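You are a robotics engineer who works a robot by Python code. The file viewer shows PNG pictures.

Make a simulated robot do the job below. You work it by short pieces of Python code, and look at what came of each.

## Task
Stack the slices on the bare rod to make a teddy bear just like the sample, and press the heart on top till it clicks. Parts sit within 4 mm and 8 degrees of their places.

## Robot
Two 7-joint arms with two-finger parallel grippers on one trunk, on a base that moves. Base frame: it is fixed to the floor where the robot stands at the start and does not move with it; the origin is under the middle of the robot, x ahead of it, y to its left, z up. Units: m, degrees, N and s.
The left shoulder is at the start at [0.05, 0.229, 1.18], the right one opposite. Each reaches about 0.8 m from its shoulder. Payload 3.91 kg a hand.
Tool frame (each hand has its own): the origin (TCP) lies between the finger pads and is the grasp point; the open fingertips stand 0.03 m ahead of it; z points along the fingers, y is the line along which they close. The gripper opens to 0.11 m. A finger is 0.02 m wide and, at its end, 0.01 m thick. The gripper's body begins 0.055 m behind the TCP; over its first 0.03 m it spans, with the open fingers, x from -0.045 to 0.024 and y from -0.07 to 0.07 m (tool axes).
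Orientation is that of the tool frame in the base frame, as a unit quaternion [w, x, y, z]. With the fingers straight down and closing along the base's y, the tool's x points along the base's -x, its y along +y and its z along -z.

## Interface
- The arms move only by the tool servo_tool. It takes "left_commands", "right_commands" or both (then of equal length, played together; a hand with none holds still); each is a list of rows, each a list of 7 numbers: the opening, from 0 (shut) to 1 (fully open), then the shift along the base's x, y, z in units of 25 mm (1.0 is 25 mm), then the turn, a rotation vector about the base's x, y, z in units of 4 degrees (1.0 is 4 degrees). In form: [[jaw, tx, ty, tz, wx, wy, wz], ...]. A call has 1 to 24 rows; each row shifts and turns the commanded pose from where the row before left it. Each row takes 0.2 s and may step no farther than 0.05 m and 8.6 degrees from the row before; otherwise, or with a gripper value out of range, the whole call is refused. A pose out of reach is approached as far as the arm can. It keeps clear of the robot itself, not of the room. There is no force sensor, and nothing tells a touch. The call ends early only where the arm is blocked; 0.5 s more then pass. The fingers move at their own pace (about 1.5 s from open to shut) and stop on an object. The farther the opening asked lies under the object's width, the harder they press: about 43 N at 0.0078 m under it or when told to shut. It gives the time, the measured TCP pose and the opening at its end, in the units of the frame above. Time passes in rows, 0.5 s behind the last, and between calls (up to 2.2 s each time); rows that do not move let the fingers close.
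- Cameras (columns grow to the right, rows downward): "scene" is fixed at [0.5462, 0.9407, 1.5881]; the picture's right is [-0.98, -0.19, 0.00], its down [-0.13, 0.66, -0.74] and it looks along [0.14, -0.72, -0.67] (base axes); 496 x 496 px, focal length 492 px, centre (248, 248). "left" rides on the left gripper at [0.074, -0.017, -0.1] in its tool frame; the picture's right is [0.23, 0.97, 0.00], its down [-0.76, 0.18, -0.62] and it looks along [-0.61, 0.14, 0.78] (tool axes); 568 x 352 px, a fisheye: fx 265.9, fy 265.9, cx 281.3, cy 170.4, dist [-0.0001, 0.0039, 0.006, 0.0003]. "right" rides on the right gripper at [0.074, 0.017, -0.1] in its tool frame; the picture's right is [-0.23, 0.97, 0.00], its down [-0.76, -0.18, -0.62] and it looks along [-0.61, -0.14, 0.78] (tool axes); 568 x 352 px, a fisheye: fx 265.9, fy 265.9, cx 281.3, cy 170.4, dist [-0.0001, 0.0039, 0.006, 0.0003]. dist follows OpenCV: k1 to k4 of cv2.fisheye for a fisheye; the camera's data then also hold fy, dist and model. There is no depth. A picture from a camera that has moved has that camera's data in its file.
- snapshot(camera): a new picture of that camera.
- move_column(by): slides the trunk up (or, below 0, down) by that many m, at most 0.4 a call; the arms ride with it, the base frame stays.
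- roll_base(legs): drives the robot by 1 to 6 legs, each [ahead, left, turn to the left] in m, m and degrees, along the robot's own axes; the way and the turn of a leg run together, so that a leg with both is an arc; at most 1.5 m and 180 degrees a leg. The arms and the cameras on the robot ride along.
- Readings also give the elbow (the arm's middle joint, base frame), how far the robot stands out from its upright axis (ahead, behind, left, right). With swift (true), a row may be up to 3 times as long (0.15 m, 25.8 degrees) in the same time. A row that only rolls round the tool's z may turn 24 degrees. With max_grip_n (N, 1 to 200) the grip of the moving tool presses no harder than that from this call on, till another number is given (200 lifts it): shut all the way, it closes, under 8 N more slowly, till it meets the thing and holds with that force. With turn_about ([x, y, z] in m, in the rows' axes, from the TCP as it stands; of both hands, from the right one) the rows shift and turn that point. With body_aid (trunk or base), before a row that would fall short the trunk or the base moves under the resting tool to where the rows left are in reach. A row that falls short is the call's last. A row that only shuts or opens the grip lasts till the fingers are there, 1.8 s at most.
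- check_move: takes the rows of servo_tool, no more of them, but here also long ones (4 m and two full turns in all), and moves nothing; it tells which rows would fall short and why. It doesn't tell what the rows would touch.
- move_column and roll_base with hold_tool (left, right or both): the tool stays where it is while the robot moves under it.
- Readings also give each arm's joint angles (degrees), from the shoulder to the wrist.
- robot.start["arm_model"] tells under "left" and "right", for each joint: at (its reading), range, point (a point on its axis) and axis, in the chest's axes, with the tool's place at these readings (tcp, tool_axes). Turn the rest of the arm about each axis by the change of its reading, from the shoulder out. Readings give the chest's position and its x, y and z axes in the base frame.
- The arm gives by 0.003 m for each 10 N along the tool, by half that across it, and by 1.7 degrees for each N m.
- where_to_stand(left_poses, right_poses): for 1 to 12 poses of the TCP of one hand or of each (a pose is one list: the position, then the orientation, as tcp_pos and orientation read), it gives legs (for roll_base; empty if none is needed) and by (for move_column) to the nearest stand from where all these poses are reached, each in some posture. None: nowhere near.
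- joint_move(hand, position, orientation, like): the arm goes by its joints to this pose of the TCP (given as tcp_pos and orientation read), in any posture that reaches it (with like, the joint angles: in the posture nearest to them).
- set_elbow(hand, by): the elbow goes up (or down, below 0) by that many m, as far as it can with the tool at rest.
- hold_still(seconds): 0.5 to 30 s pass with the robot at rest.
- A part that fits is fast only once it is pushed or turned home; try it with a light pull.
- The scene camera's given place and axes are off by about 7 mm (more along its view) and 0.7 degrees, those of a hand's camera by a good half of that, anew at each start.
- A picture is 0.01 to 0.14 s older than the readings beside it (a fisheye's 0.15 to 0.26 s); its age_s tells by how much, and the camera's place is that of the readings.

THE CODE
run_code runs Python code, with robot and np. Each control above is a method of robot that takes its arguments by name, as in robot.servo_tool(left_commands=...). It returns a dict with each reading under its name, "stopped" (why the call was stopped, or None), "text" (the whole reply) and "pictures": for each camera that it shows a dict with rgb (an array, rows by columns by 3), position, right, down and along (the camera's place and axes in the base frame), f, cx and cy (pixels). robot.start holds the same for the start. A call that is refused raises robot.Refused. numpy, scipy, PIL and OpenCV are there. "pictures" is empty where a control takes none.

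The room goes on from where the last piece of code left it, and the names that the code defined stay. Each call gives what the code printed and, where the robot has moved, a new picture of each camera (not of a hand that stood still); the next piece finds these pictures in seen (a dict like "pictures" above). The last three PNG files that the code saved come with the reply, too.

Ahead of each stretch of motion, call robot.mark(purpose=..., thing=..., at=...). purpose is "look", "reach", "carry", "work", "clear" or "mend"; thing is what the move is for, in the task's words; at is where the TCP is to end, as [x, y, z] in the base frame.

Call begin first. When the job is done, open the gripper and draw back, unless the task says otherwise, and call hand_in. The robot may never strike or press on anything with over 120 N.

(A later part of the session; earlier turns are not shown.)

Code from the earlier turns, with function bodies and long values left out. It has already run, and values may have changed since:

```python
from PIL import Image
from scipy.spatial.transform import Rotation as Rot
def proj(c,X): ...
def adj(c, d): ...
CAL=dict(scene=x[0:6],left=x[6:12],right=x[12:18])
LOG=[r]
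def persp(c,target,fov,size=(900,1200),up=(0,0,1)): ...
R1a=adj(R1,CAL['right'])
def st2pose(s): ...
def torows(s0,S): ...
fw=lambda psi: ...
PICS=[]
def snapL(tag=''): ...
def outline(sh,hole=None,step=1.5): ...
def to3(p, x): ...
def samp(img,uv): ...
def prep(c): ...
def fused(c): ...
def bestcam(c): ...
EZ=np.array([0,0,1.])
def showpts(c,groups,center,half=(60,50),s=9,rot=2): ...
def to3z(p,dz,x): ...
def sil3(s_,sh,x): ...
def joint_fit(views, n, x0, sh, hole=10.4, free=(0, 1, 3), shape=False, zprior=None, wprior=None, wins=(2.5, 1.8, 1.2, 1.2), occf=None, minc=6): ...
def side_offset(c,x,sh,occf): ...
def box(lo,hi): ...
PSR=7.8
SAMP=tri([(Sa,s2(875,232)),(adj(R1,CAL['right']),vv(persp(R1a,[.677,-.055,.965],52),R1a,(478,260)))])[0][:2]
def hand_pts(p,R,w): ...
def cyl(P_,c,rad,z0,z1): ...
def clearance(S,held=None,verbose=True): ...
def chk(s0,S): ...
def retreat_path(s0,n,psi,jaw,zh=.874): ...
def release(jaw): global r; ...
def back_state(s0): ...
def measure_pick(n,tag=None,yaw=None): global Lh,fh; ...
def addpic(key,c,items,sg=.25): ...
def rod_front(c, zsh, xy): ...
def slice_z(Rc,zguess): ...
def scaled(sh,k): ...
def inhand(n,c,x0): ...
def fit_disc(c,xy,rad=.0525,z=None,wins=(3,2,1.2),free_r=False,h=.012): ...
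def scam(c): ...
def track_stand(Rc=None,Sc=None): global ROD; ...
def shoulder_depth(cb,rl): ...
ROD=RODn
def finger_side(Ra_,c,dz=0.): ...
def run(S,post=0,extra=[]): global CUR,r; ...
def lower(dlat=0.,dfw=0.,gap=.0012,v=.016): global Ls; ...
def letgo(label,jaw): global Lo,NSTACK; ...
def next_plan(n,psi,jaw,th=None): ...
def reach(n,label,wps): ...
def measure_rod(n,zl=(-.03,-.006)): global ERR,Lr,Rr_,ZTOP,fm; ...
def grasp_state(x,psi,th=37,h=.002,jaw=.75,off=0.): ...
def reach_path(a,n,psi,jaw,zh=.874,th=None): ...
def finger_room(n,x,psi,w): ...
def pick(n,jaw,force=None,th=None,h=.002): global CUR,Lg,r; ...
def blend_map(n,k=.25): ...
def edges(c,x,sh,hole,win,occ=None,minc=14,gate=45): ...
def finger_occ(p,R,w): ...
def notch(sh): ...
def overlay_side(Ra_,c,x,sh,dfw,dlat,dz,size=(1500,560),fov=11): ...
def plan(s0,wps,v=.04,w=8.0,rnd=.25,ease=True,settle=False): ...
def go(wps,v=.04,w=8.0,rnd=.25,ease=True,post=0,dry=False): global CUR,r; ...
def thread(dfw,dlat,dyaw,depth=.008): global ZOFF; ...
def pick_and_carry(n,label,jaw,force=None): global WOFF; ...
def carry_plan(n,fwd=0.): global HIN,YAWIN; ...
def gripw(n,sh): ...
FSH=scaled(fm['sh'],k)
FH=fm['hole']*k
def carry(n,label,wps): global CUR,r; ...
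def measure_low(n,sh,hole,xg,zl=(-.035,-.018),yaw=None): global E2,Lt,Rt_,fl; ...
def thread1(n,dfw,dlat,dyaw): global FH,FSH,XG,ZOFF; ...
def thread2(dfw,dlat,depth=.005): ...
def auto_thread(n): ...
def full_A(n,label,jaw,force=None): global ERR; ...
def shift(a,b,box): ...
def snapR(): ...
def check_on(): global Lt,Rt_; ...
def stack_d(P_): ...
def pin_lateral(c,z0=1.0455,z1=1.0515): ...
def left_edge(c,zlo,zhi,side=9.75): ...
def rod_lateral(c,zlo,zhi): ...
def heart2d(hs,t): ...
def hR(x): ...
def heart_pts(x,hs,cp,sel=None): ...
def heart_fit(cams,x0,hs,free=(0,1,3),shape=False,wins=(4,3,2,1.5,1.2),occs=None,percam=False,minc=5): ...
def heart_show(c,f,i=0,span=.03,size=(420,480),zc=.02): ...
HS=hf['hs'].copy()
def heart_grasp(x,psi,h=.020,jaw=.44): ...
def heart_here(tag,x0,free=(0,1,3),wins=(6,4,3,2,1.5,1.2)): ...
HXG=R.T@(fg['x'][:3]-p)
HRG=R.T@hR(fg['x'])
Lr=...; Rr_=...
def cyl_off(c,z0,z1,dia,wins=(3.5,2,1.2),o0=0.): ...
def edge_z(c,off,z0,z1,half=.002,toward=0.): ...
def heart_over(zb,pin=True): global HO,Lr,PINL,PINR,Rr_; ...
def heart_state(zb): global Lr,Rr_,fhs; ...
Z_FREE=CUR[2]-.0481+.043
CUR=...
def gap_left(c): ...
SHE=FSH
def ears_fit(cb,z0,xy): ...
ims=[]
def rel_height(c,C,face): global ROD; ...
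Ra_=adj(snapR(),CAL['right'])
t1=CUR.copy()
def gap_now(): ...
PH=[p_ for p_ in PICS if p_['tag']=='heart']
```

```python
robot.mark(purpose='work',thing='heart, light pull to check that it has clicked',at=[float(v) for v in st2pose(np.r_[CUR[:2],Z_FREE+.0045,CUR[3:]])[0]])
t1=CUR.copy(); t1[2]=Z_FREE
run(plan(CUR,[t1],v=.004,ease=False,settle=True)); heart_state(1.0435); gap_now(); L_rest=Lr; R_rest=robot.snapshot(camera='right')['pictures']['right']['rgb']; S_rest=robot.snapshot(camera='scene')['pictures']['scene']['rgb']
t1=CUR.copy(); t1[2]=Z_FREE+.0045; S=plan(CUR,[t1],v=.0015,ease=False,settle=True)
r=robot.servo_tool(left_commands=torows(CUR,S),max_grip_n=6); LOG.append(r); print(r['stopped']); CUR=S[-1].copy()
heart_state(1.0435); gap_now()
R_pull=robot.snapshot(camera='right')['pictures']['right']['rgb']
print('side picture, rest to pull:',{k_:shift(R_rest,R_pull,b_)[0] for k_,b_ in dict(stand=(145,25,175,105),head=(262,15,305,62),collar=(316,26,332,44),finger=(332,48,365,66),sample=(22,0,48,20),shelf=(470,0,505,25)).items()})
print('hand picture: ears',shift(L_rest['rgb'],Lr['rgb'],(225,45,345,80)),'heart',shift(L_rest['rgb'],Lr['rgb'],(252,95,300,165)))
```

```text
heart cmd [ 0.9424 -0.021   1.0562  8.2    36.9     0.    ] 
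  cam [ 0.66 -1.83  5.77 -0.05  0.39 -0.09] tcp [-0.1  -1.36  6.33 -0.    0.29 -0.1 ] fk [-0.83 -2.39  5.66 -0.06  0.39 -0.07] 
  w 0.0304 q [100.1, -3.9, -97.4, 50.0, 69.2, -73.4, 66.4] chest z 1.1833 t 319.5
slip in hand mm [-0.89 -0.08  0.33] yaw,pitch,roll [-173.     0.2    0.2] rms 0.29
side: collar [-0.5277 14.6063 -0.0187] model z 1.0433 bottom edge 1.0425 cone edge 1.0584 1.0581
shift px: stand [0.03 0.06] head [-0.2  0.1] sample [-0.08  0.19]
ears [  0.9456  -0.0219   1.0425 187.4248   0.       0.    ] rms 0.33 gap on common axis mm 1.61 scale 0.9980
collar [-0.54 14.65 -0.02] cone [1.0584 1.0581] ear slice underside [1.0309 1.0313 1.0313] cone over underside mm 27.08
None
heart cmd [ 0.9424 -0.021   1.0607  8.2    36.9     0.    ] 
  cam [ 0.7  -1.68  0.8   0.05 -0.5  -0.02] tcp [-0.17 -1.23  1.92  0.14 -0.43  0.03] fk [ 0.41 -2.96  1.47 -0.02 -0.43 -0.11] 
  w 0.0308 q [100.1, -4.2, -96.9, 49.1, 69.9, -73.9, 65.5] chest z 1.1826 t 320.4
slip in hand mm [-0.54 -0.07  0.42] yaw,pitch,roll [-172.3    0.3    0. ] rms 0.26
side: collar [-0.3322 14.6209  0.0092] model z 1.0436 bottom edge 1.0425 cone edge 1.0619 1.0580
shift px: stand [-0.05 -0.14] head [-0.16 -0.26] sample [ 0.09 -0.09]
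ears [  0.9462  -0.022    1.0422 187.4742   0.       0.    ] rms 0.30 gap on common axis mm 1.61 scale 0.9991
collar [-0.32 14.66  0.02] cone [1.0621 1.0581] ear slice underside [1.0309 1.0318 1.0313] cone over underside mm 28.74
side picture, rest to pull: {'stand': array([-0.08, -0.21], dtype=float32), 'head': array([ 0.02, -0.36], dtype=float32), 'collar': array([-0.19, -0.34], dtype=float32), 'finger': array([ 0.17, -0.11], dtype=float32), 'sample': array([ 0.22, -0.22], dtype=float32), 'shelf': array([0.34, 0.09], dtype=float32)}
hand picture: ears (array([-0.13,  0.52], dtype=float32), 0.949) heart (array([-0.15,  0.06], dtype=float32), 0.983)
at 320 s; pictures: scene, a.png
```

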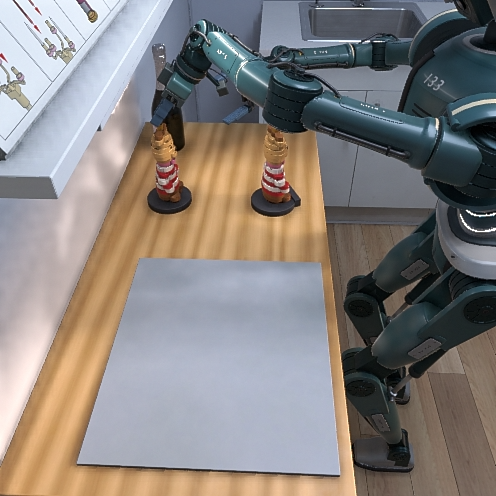

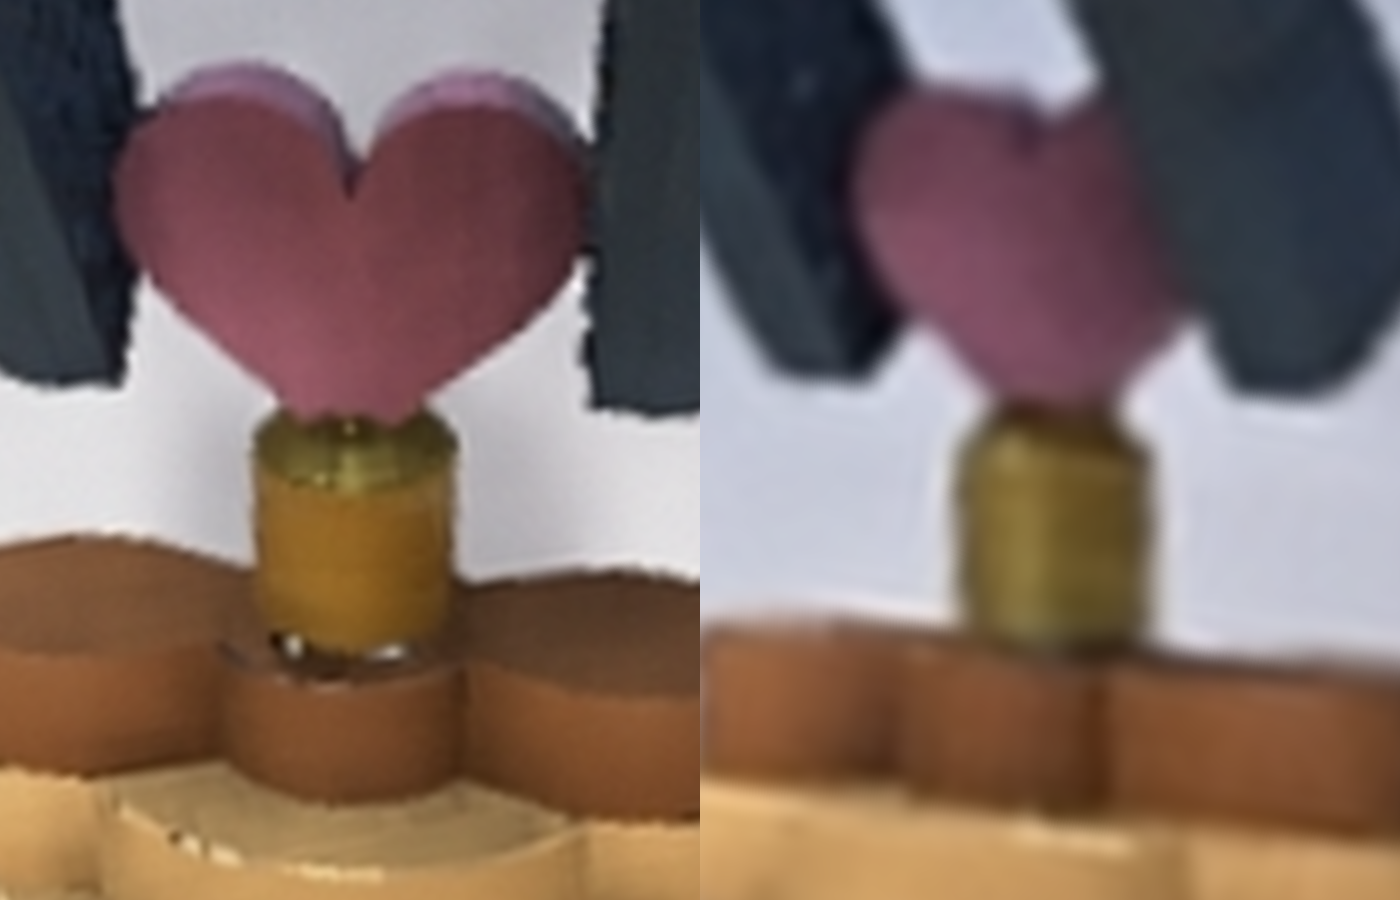

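```python
t1=CUR.copy(); t1[2]+=.003
run(plan(CUR,[t1],v=.0015,ease=False,settle=True)); heart_state(1.0435); gap_now()
R_pull=robot.snapshot(camera='right')['pictures']['right']['rgb']; S_pull=robot.snapshot(camera='scene')['pictures']['scene']['rgb']
print('side picture, rest to pull:',{k_:shift(R_rest,R_pull,b_)[0] for k_,b_ in dict(stand=(145,25,175,105),head=(262,15,305,62),collar=(316,26,332,44),finger=(332,48,365,66),sample=(22,0,48,20),shelf=(470,0,505,25)).items()})
print('hand picture: ears',shift(L_rest['rgb'],Lr['rgb'],(225,45,345,80)),'heart',shift(L_rest['rgb'],Lr['rgb'],(252,95,300,165)),'scene stand',shift(S_rest,S_pull,(145,165,195,216)))
```

```text
heart cmd [ 0.9424 -0.021   1.0637  8.2    36.9     0.    ] 
  cam [-0.01 -1.88  6.19  0.08 -0.16 -0.24] tcp [-1.1  -2.44  4.73 -0.04 -0.33 -0.16] fk [-0.54 -2.31  6.03  0.01 -0.14 -0.19] 
  w 0.0308 q [100.6, -4.1, -96.6, 49.2, 69.9, -74.2, 65.4] chest z 1.184 t 321.2
slip in hand mm [-0.61 -0.07  0.35] yaw,pitch,roll [-172.7    0.3    0.3] rms 0.27
side: collar [-0.366  14.8142  0.0469] model z 1.0434 bottom edge 1.0443 cone edge 1.0602 1.0554
shift px: stand [-0.09 -0.16] head [-0.25 -0.22] sample [ 0.13 -0.12]
ears [  0.9455  -0.0223   1.0438 187.7501   0.       0.    ] rms 0.36 gap on common axis mm 7.56 scale 0.9997
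collar [-0.3  14.83  0.03] cone [1.0625 1.0628] ear slice underside [1.0311 1.0317 1.0314] cone over underside mm 31.26
side picture, rest to pull: {'stand': array([-0.11, -0.18], dtype=float32), 'head': array([-0.06, -0.3 ], dtype=float32), 'collar': array([ 0.08, -1.12], dtype=float32), 'finger': array([ 5.44, -0.64], dtype=float32), 'sample': array([ 0.19, -0.26], dtype=float32), 'shelf': array([ 0.8 , -0.24], dtype=float32)}
Traceback (most recent call last):
  File "code140", line 5, in <module>
    print('hand picture: ears',shift(L_rest['rgb'],Lr['rgb'],(225,45,345,80)),'heart',shift(L_rest['rgb'],Lr['rgb'],(252,95,300,165)),'scene stand',shift(S_rest,S_pull,(145,165,195,216)))
                               ~~~~~^^^^^^^^^^^^^^^^^^^^^^^^^^^^^^^^^^^^^^^^^
  File "code101", line 5, in shift
    cc,W=cv2.findTransformECC(A,B,W,cv2.MOTION_TRANSLATION,(3,100,1e-5),M,1); return np.round(W[:,2],2),round(cc,3)
         ~~~~~~~~~~~~~~~~~~~~^^^^^^^^^^^^^^^^^^^^^^^^^^^^^^^^^^^^^^^^^^^^^^^
cv2.error: OpenCV(4.12.0) /io/opencv/modules/video/src/ecc.cpp:589: error: (-7:Iterations do not converge) The algorithm stopped before its convergence. The correlation is going to be minimized. Images may be uncorrelated or non-overlapped in function 'findTransformECC'
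at 321 s; pictures: scene, left, a.png
```

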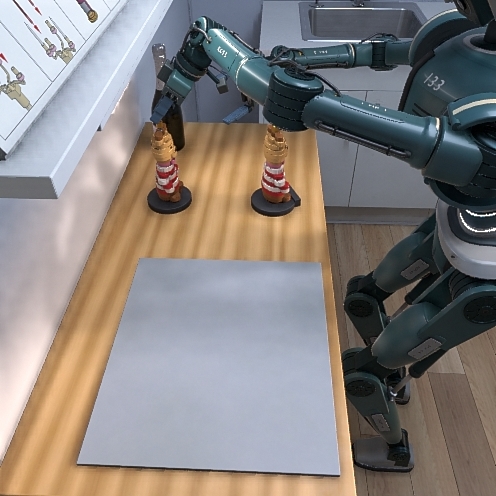

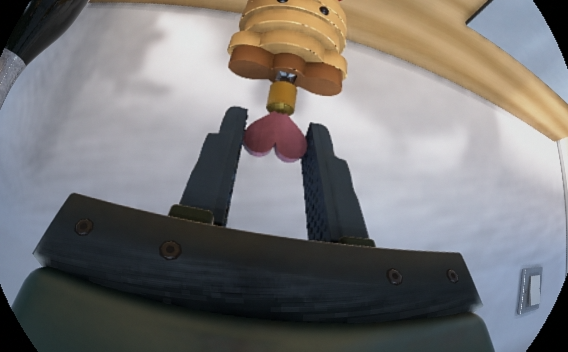

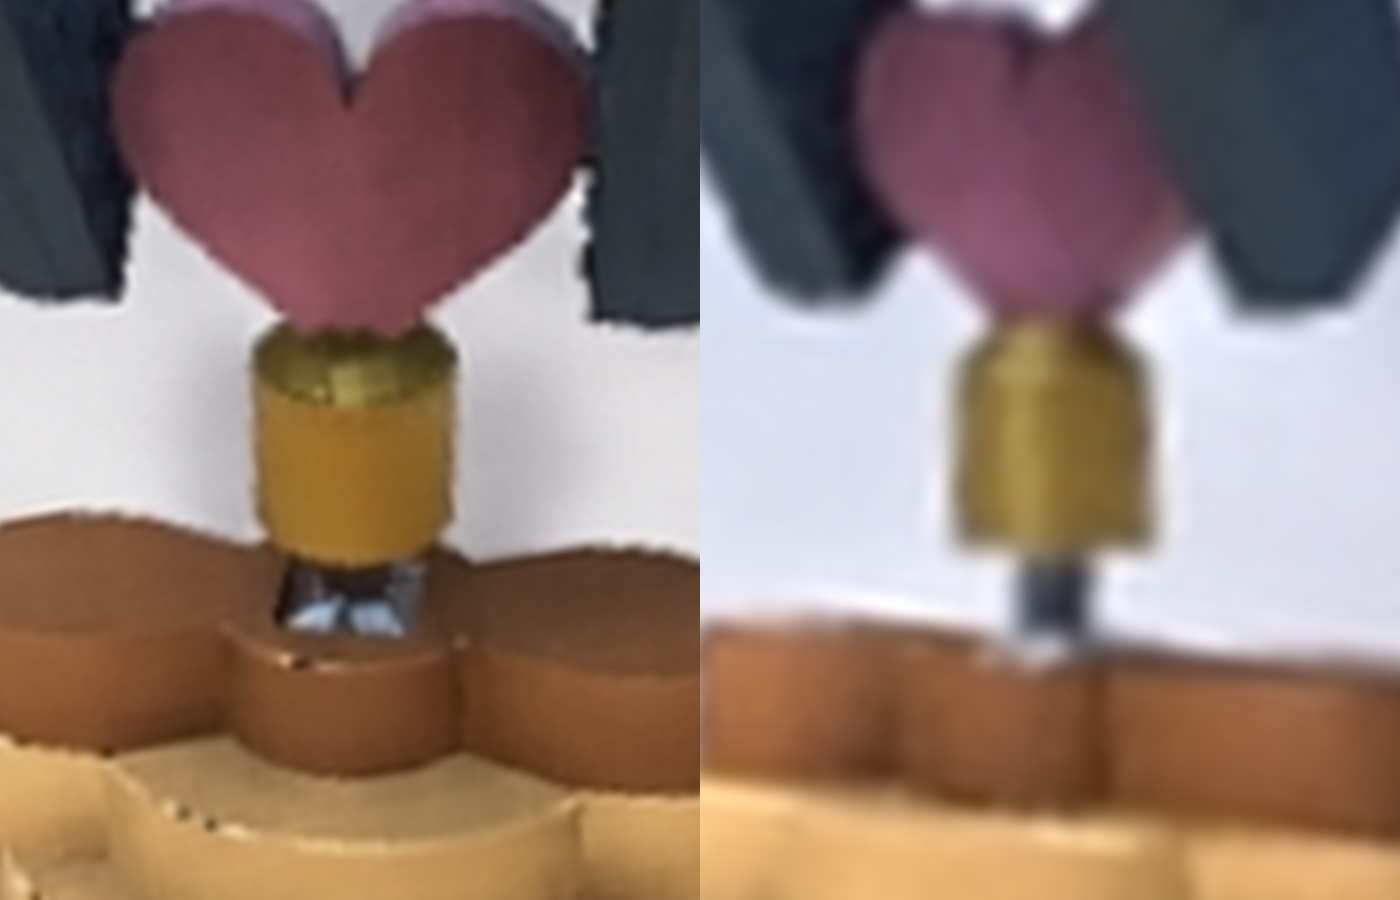

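```python
Ra_=adj(snapR(),CAL['right']); zb=edge_z(Ra_,4.4,1.046,1.054,.001,.0058); print('collar bottom now %.4f, cmd %.4f'%(zb,CUR[2]))
t1=CUR.copy(); t1[2]+=.010
robot.mark(purpose='mend',thing='heart, freed by the test pull, lifted clear of the pin',at=[float(v) for v in st2pose(t1)[0]])
S=plan(CUR,[t1],v=.003,ease=False,settle=True); r=robot.servo_tool(left_commands=torows(CUR,S),max_grip_n=16); LOG.append(r); print(r['stopped']); CUR=S[-1].copy()
heart_over(1.059); track_stand()
cb,x0=gap_left(Lr); p,R=fused(Lr); f=heart_fit([cb],x0,HS,free=(0,1,2,3,4,5),occs=[finger_occ(p,R,.0309)],wins=(3,2,1.5,1.2)); print('in hand',(f['x'][:3]-x0[:3])*1e3,f['x'][3:])
```

```text
collar bottom now 1.0501, cmd 1.0637
None
heart cmd [ 0.9424 -0.021   1.0737  8.2    36.9     0.    ] 
  cam [ 0.23 -2.52  4.64  0.   -0.25 -0.1 ] tcp [-1.2  -2.54  4.43 -0.04 -0.33 -0.16] fk [-1.77 -3.02  4.08 -0.01 -0.22 -0.14] 
  w 0.0307 q [102.6, -4.6, -98.3, 48.3, 72.9, -74.0, 64.7] chest z 1.1808 t 322.4
collar bottom z 1.0595 | pin [-0.8033  6.0064  0.0004] [-0.3439  5.59    0.0001] collar [-0.7272 14.83   -0.0046] [-0.3356 14.4228  0.0013] 
OFFSET fwd,left mm [0.1078 0.0898] lean fwd,left deg [-0.5828 -0.3364]
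stand moved mm: side [-2.1839 -1.1162] 118 scene [-2.5045 -1.4678] 144 ROD [ 0.9446 -0.0224]
in hand [-0.4643 -0.0249  0.3083] [-172.2857    0.2712    0.0992]
at 322 s; pictures: scene, left, a.png
```

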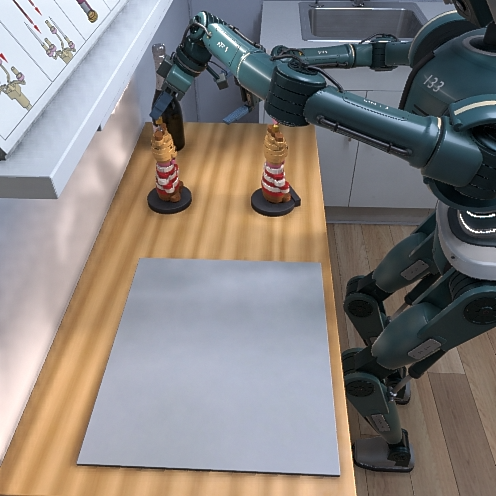

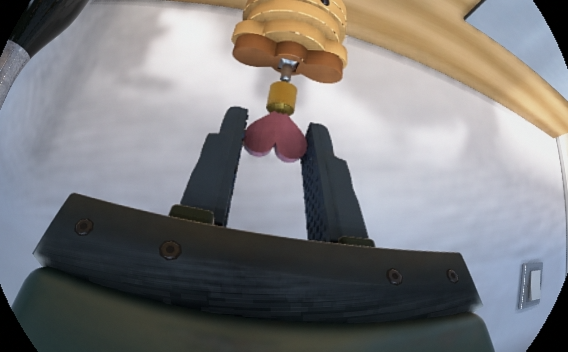

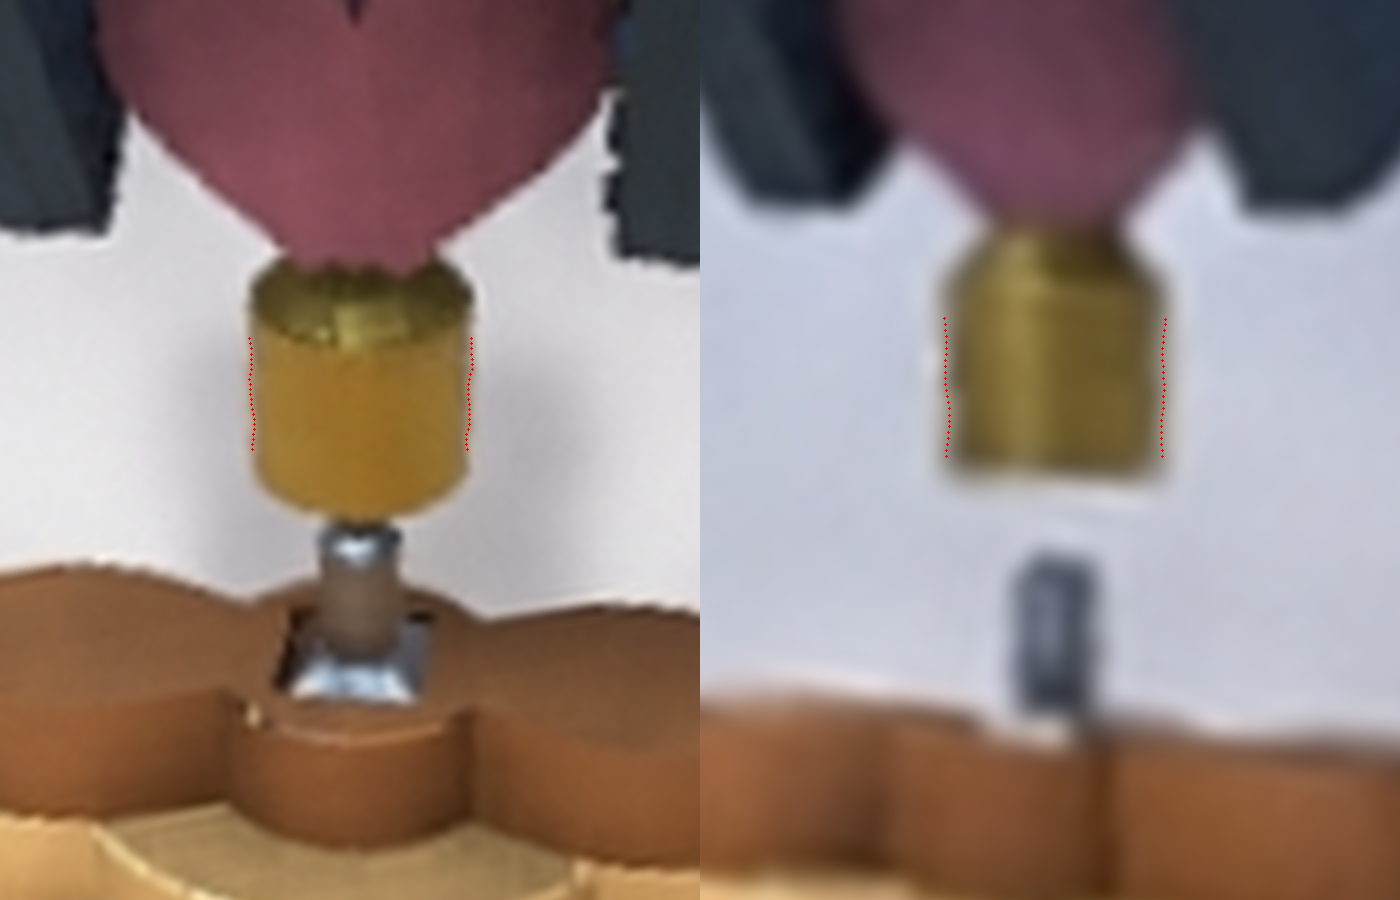

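```python
robot.mark(purpose='work',thing='heart, pressed home on the pin again till it clicks',at=[float(v) for v in st2pose(np.r_[CUR[:2],Z_FREE,CUR[3:]])[0]])
t1=CUR.copy(); t1[2]=1.0677
run(plan(CUR,[t1],v=.003,ease=False,settle=True)); heart_over(1.055)
if np.hypot(HO['fw'],HO['lat'])<.0007:
    t1=CUR.copy(); t1[2]=1.0613; t1[:3]-=.4*(HO['fw']*fw(PSR)+HO['lat']*fw(PSR+90)); run(plan(CUR,[t1],v=.0022,ease=False,settle=True)); heart_state(1.048)
else: print('waiting at the tip')
```

```text
heart cmd [ 0.9424 -0.021   1.0677  8.2    36.9     0.    ] 
  cam [-0.56 -1.8   3.56 -0.02 -0.18 -0.23] tcp [-1.   -1.44  3.53 -0.04 -0.33 -0.16] fk [-1.98 -2.35  3.43  0.06 -0.21 -0.1 ] 
  w 0.0307 q [102.0, -4.3, -98.5, 49.0, 72.3, -73.7, 65.4] chest z 1.1808 t 323.1
collar bottom z 1.0561 | pin [-0.6294  5.7641 -0.    ] [-0.3762  5.4441 -0.    ] collar [ 0.1332 14.8676 -0.0119] [ 0.4862 14.3995 -0.0204] 
OFFSET fwd,left mm [-0.4878  0.7118] lean fwd,left deg [ 1.2361 -0.5428]
waiting at the tip
at 323 s; pictures: scene, left, a.png
```

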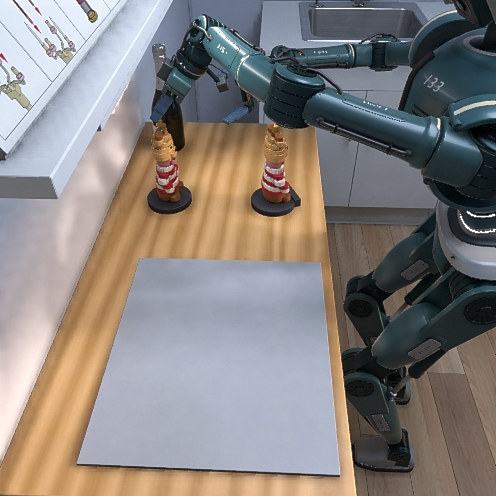

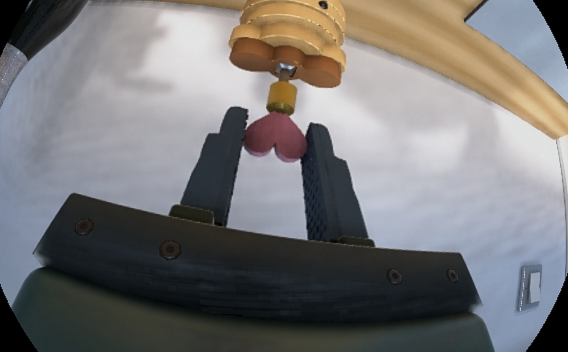

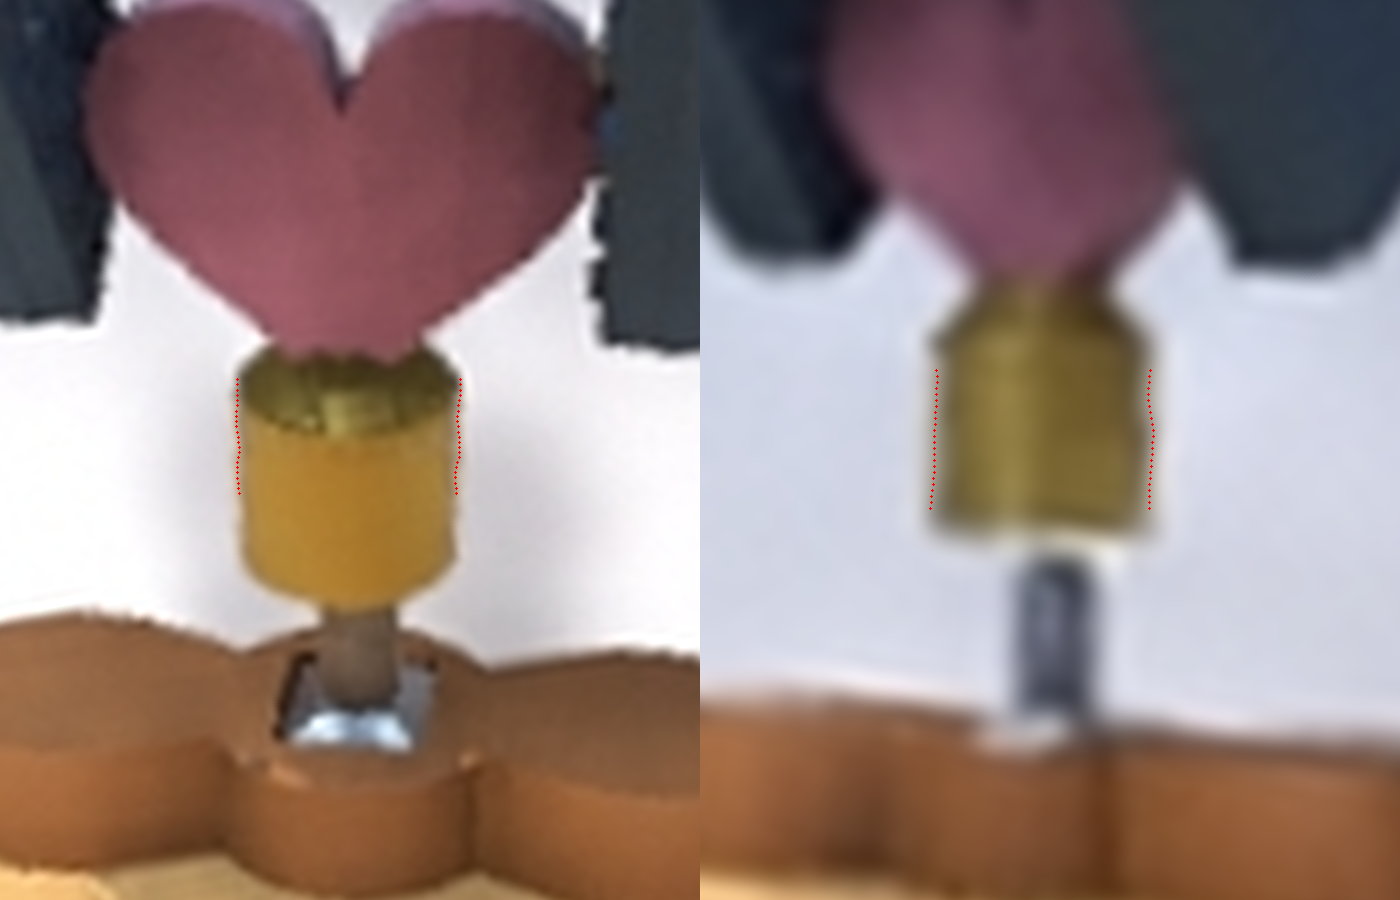

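```python
t1=CUR.copy(); t1[2]-=.001; t1[:3]+=.0003*fw(PSR)-.00045*fw(PSR+90); t2=t1.copy(); t2[2]=1.0613
run(np.vstack([plan(CUR,[t1],v=.002,ease=False),plan(t1,[t2],v=.002,ease=False,settle=True)])); heart_state(1.048)
```

```text
heart cmd [ 0.9428 -0.0214  1.0613  8.2    36.9     0.    ] 
  cam [ 1.01 -2.03  5.11  0.02 -0.12 -0.16] tcp [-1.56 -1.54  5.33 -0.04 -0.33 -0.16] fk [-1.92 -2.71  4.73  0.03 -0.15 -0.1 ] 
  w 0.0307 q [101.5, -4.4, -98.7, 49.0, 71.9, -73.3, 65.7] chest z 1.1808 t 324.3
slip in hand mm [-0.67 -0.08  0.33] yaw,pitch,roll [-172.6    0.1    0.2] rms 0.25
side: collar [-0.8055 14.7299 -0.0052] model z 1.0483 bottom edge 1.0487 cone edge 1.0664 1.0632
shift px: stand [-0.   -0.05] head [-0.04 -0.02] sample [-0.02  0.02]
at 324 s; pictures: scene, left, a.png
```

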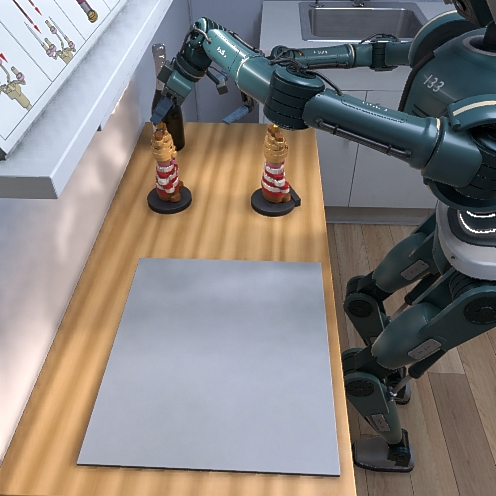

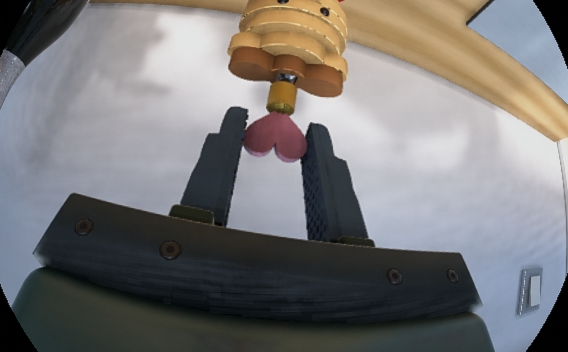

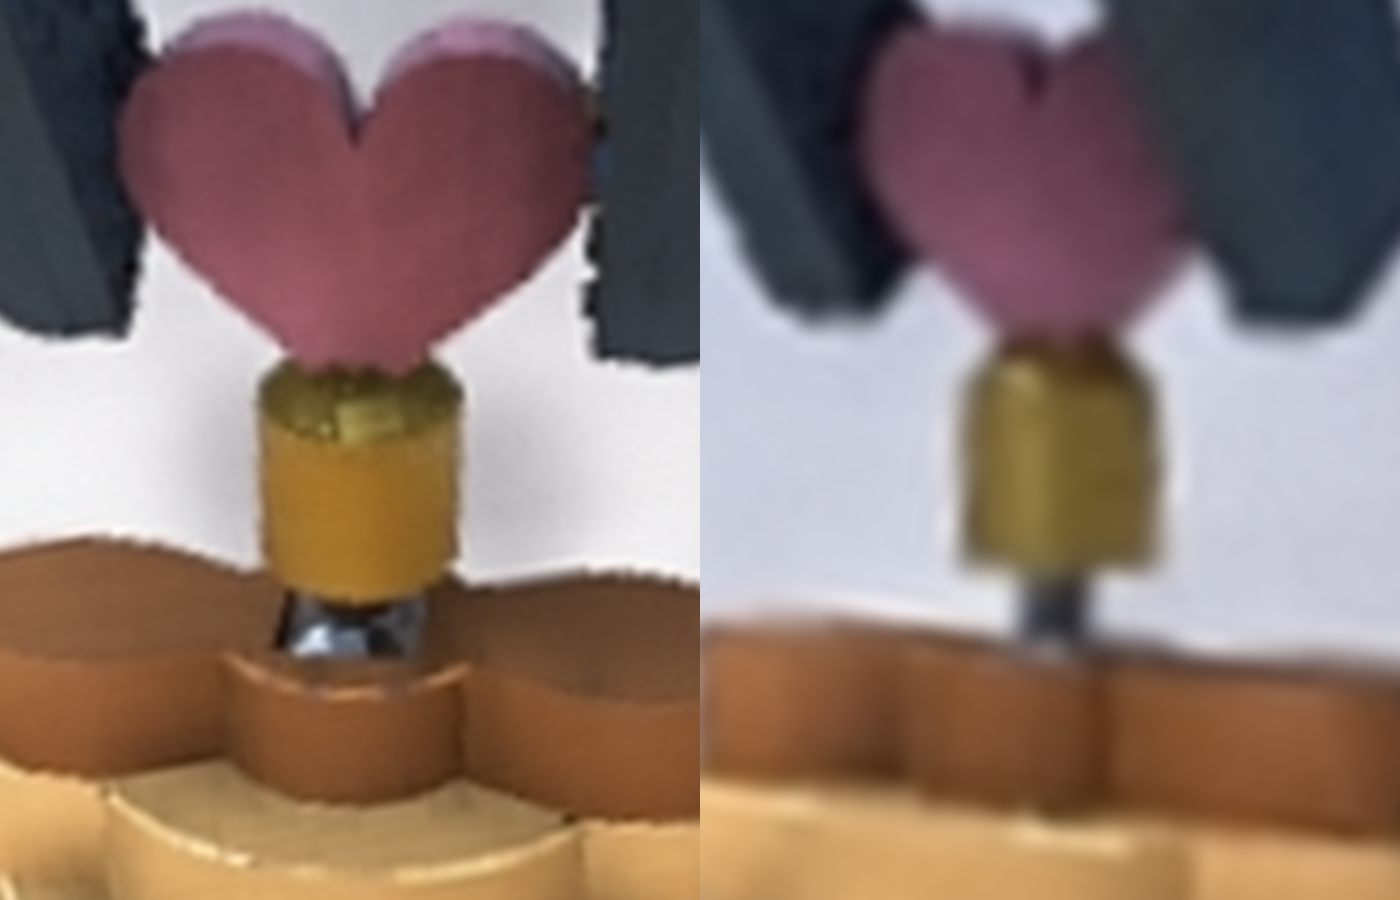

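```python
t1=CUR.copy(); t1[2]=1.0552
S=plan(CUR,[t1],v=.0016,ease=False,settle=True); r=robot.servo_tool(left_commands=[[0,0,0,0,0,0,0]]+torows(CUR,S),max_grip_n=36); LOG.append(r); print(r['stopped']); CUR=S[-1].copy()
heart_state(1.044); gap_now(); import shutil; shutil.copy('a.png','c.png')
t1=CUR.copy(); t1[2]=1.0450
run(plan(CUR,[t1],v=.0018,ease=False,settle=True)); heart_state(1.0435); gap_now()
```

```text
None
heart cmd [ 0.9428 -0.0214  1.0552  8.2    36.9     0.    ] 
  cam [ 0.52 -1.71  7.29  0.07 -0.06  0.01] tcp [-0.49 -1.51  5.89  0.03  0.04  0.03] fk [-2.22 -2.4   5.5   0.09 -0.1   0.07] 
  w 0.0303 q [101.0, -4.4, -98.9, 49.2, 71.4, -73.1, 66.1] chest z 1.1808 t 325.7
slip in hand mm [-0.54 -0.07  0.33] yaw,pitch,roll [-172.7    0.5    0.1] rms 0.26
side: collar [-0.5704 14.5313 -0.0053] model z 1.0431 bottom edge 1.0423 cone edge 1.0585 1.0583
shift px: stand [-0.06  0.11] head [-0.32  0.2 ] sample [-0.18  0.25]
ears [  0.9455  -0.0223   1.042  187.5039   0.       0.    ] rms 0.30 gap on common axis mm 1.57 scale 0.9981
collar [-0.57 14.54 -0.01] cone [1.0585 1.0583] ear slice underside [1.0312 1.0311 1.0314] cone over underside mm 27.14
heart cmd [ 0.9428 -0.0214  1.045   8.2    36.9     0.    ] 
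  cam [ 1.28 -2.37 16.22  0.06  0.87 -0.26] tcp [-0.37 -1.5  16.02 -0.15  0.86 -0.21] fk [-3.29 -1.32 15.86  0.05  0.74 -0.16] 
  w 0.0303 q [100.8, -4.0, -98.9, 50.1, 70.3, -72.6, 67.0] chest z 1.1817 t 327.2
slip in hand mm [-0.89 -0.02  0.41] yaw,pitch,roll [-172.5    1.1    0.1] rms 0.26
side: collar [-0.6277 14.4942 -0.0035] model z 1.0425 bottom edge 1.0418 cone edge 1.0578 1.0576
shift px: stand [-0.04  0.47] head [-0.58  0.71] sample [-0.79  1.38]
ears [  0.9455  -0.0222   1.0419 187.5768   0.       0.    ] rms 0.36 gap on common axis mm 1.65 scale 0.9981
collar [-0.62 14.51  0.01] cone [1.0578 1.0576] ear slice underside [1.0309 1.0307 1.031 ] cone over underside mm 26.85
at 327 s; pictures: scene, left, c.png, a.png
```

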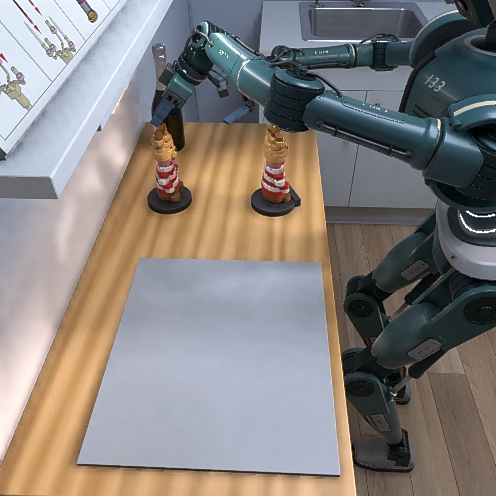

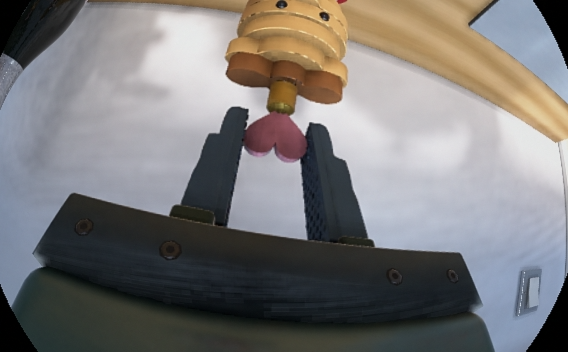

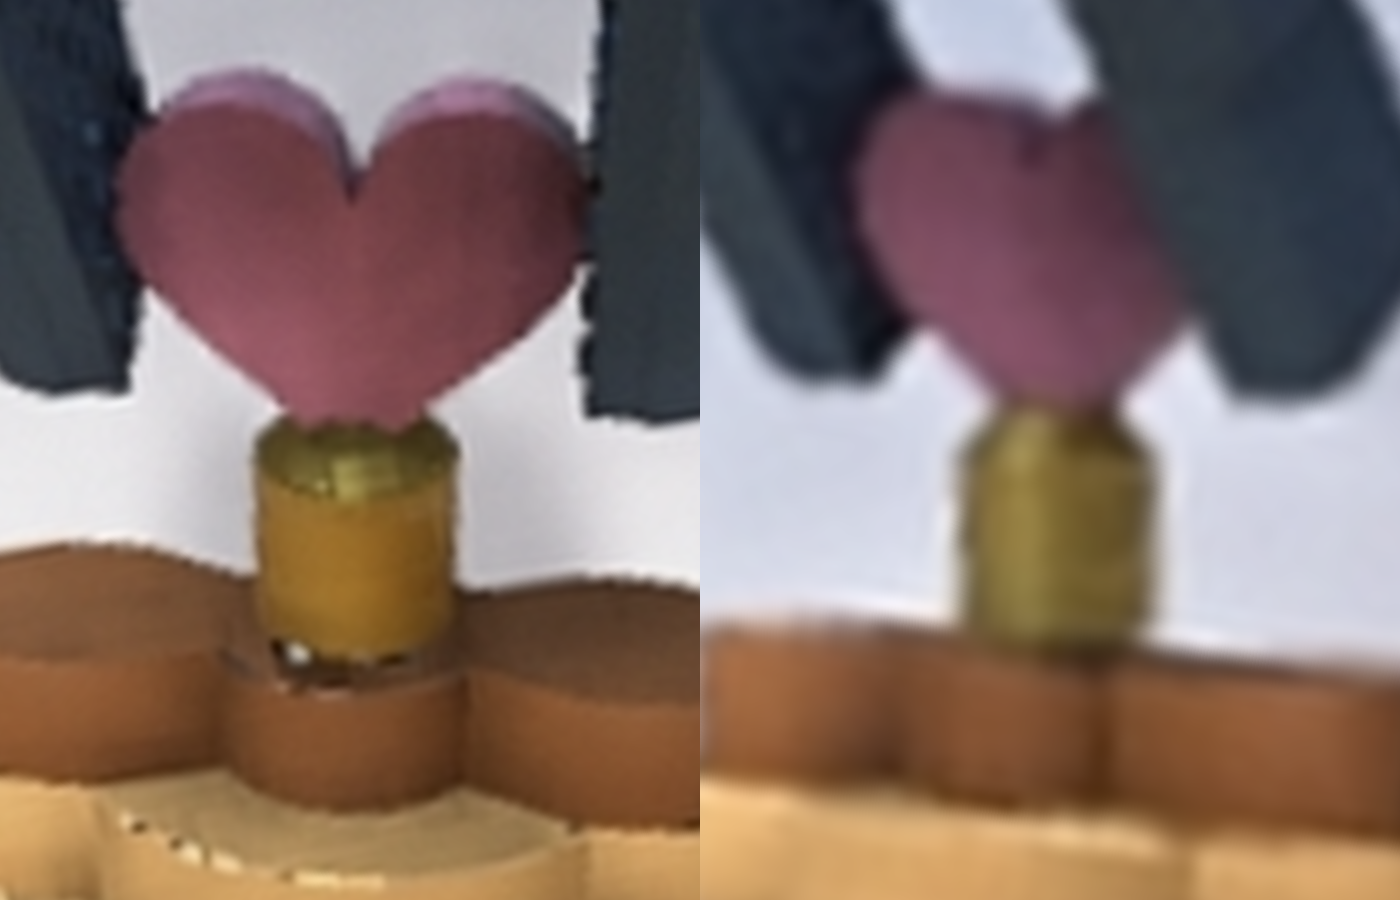

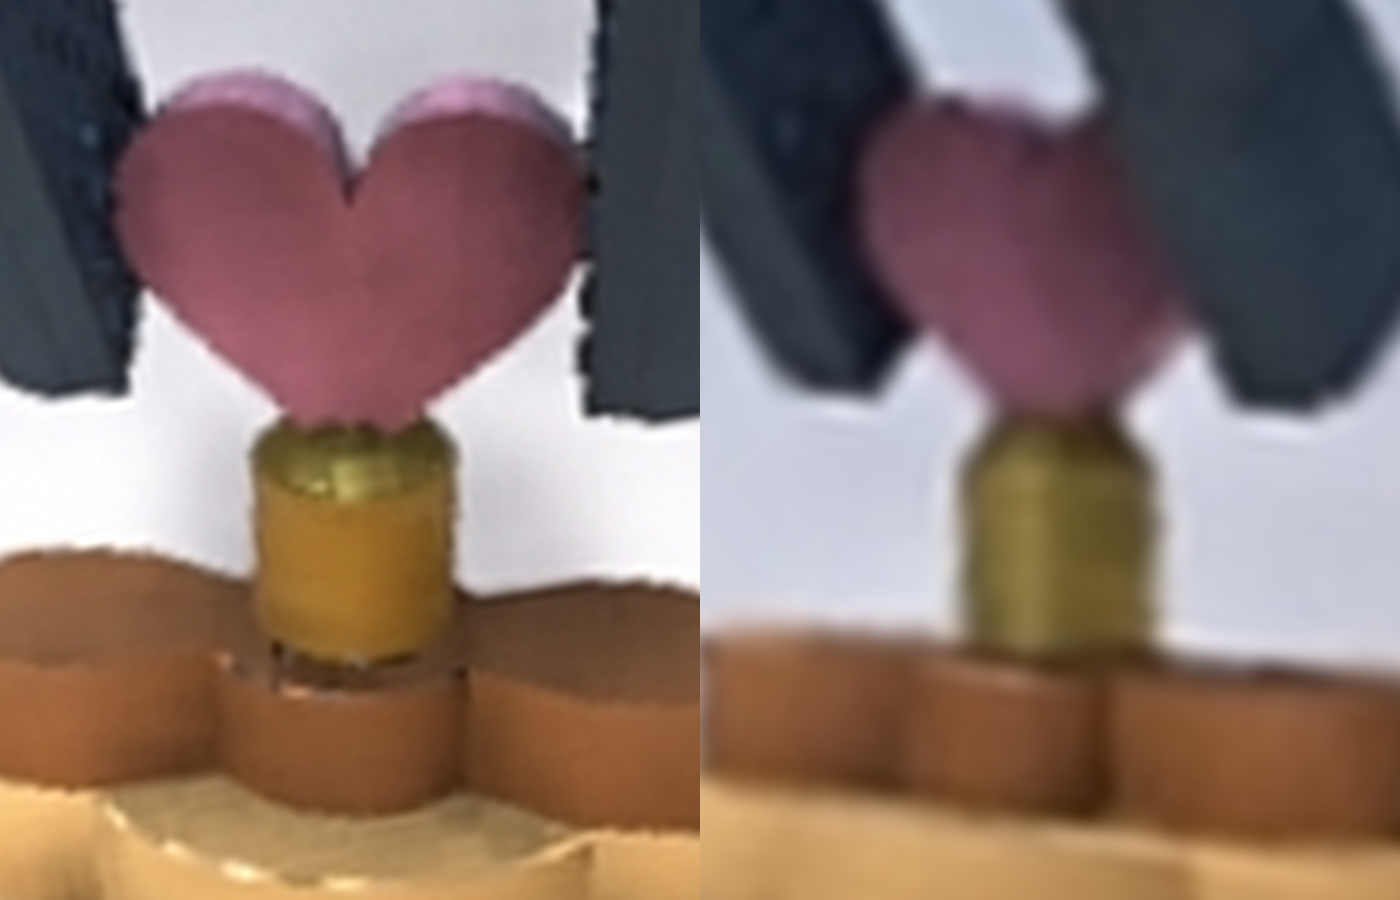

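```python
robot.mark(purpose='work',thing='heart, light pull to check that it holds',at=[float(v) for v in st2pose(np.r_[CUR[:2],1.0597,CUR[3:]])[0]])
t1=CUR.copy(); t1[2]=1.0562
run(plan(CUR,[t1],v=.004,ease=False,settle=True)); L_rest=snapL('rest')
t1=CUR.copy(); t1[2]=1.0597; S=plan(CUR,[t1],v=.0012,ease=False,settle=True)
r=robot.servo_tool(left_commands=torows(CUR,S),max_grip_n=3.5); LOG.append(r); print(r['stopped']); CUR=S[-1].copy()
heart_state(1.0435); gap_now()
```

```text
rest cmd [ 0.9428 -0.0214  1.0562  8.2    36.9     0.    ] 
  cam [ 1.18 -2.2   6.01  0.15  0.28 -0.2 ] tcp [-0.37 -1.4   4.83  0.14  0.3  -0.02] fk [-0.37 -0.78  6.26  0.16  0.28 -0.05] 
  w 0.0303 q [100.9, -4.1, -98.6, 49.7, 70.7, -73.1, 66.5] chest z 1.1818 t 328.1
None
heart cmd [ 0.9428 -0.0214  1.0597  8.2    36.9     0.    ] 
  cam [-0.6  -1.93  2.36 -0.16 -0.14 -0.16] tcp [-0.61 -1.47  1.35 -0.22 -0.21  0.01] fk [-1.32 -2.23  2.34 -0.22 -0.   -0.02] 
  w 0.0312 q [100.9, -4.0, -98.3, 49.7, 70.9, -73.2, 65.9] chest z 1.1807 t 329.0
slip in hand mm [-0.64 -0.01  0.49] yaw,pitch,roll [-172.7    0.5    0.1] rms 0.27
side: collar [-0.6031 14.5449 -0.0023] model z 1.0434 bottom edge 1.0429 cone edge 1.0588 1.0583
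shift px: stand [-0.09  0.04] head [-0.16  0.12] sample [-0.01  0.09]
ears [  0.9454  -0.0223   1.0422 187.7259   0.       0.    ] rms 0.32 gap on common axis mm 1.54 scale 0.9996
collar [-0.61 14.59  0.  ] cone [1.0588 1.0583] ear slice underside [1.0311 1.0315 1.0314] cone over underside mm 27.20
at 329 s; pictures: scene, a.png
```

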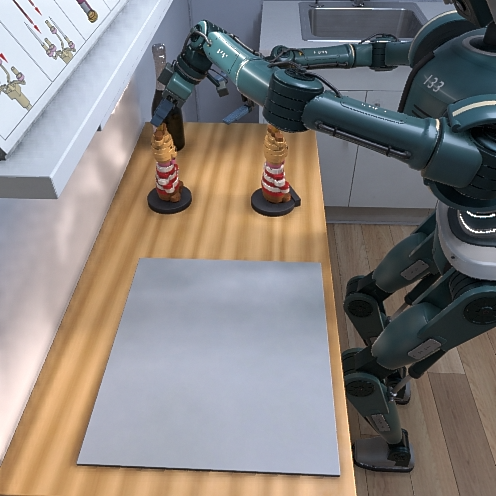

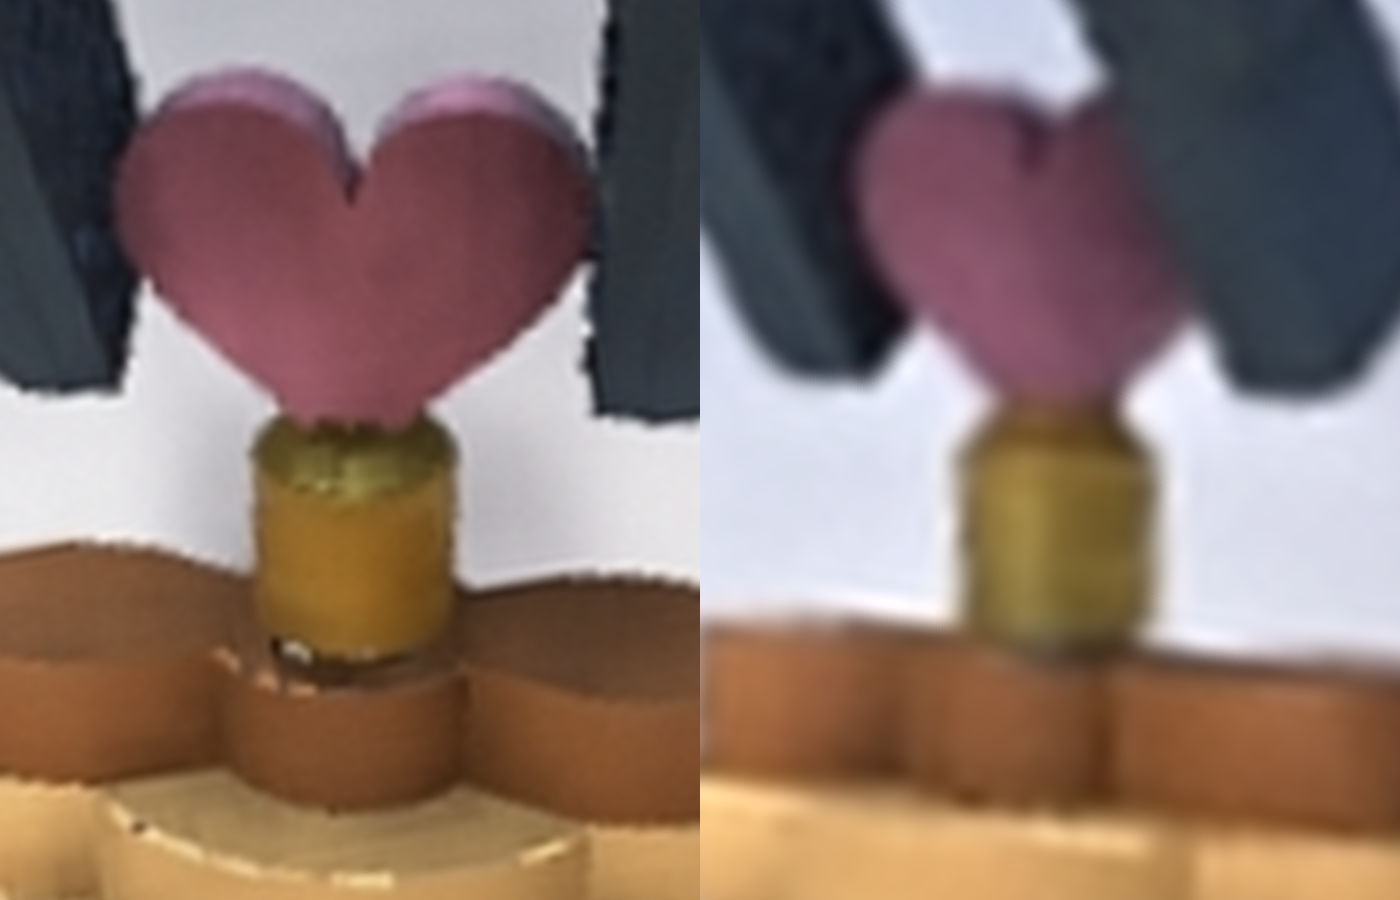

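```python
L_pull=Lr; R_pull=robot.snapshot(camera='right')['pictures']['right']['rgb']
END=np.array([.872,.075,1.085,8.2,36.9,.7])
robot.mark(purpose='clear',thing='heart, clicked in place',at=[float(v) for v in st2pose(END)[0]])
release(.5); L_open=snapL('open'); R_open=robot.snapshot(camera='right')['pictures']['right']['rgb']
def cam_over_ears(c_):
    cb=bestcam(c_); g=ears_fit(cb,1.0425,ROD); p,R=fused(c_)
    f=heart_fit([cb],[*g['x'][:2],g['x'][2]+.0016,PSR+180,0,0],HS,free=(0,1,2,3,4,5),occs=[finger_occ(p,R,c_['read']['left_gripper_width'])],wins=(3,2,1.5,1.2))
    d=f['x'][:3]-cb['position']; s_=((g['x'][:3]-cb['position'])@fw(PSR))/(d@fw(PSR)); Xh=cb['position']+d*s_
    print('ears px',proj(cb,g['x'][:3]),'camera over ears mm %.2f'%((cb['position'][2]-g['x'][2])*1e3),'gap %.2f'%((Xh[2]-g['x'][2])*1e3),'heart yaw,pitch,roll',np.round(f['x'][3:],1),'ears yaw %.1f'%g['x'][3],'rms %.2f %.2f'%(f['rms'],g['rms']))
for c_ in(L_rest,L_pull,L_open): cam_over_ears(c_)
print({k_:shift(R_pull,R_open,b_)[0] for k_,b_ in dict(head=(262,15,305,62),hand_body=(385,5,435,50),collar=(316,26,332,44)).items()})
Image.fromarray(np.hstack([persp(bestcam(L_open),[*ROD,1.057],30,(700,900))['rgb'],persp(adj(snapR(),CAL['right']),[*ROD,1.057],13,(700,900))['rgb']])).save('a.png')
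```

```text
open cmd [ 0.9428 -0.0214  1.0597  8.2    36.9     0.5   ] 
  cam [-0.05 -1.71  3.02 -0.26 -0.13 -0.06] tcp [-1.41 -2.58  3.05 -0.11 -0.21 -0.02] fk [-1.43 -2.35  3.79 -0.15 -0.1  -0.08] 
  w 0.0554 q [101.0, -4.1, -98.2, 49.4, 71.1, -73.3, 65.7] chest z 1.1808 t 329.8
ears px [284.866  86.642] camera over ears mm 79.79 gap 1.73 heart yaw,pitch,roll [187.7   0.7  -0. ] ears yaw 187.6 rms 0.27 0.38
ears px [284.6209  87.1826] camera over ears mm 80.61 gap 1.55 heart yaw,pitch,roll [187.5   0.5   0. ] ears yaw 187.7 rms 0.26 0.32
ears px [285.4409  84.7855] camera over ears mm 82.33 gap 1.51 heart yaw,pitch,roll [187.    0.3   0.1] ears yaw 187.6 rms 0.19 0.29
{'head': array([-0.15, -0.24], dtype=float32), 'hand_body': array([ 1.63, -0.08], dtype=float32), 'collar': array([-0.12, -0.3 ], dtype=float32)}
at 330 s; pictures: scene, left, a.png
```

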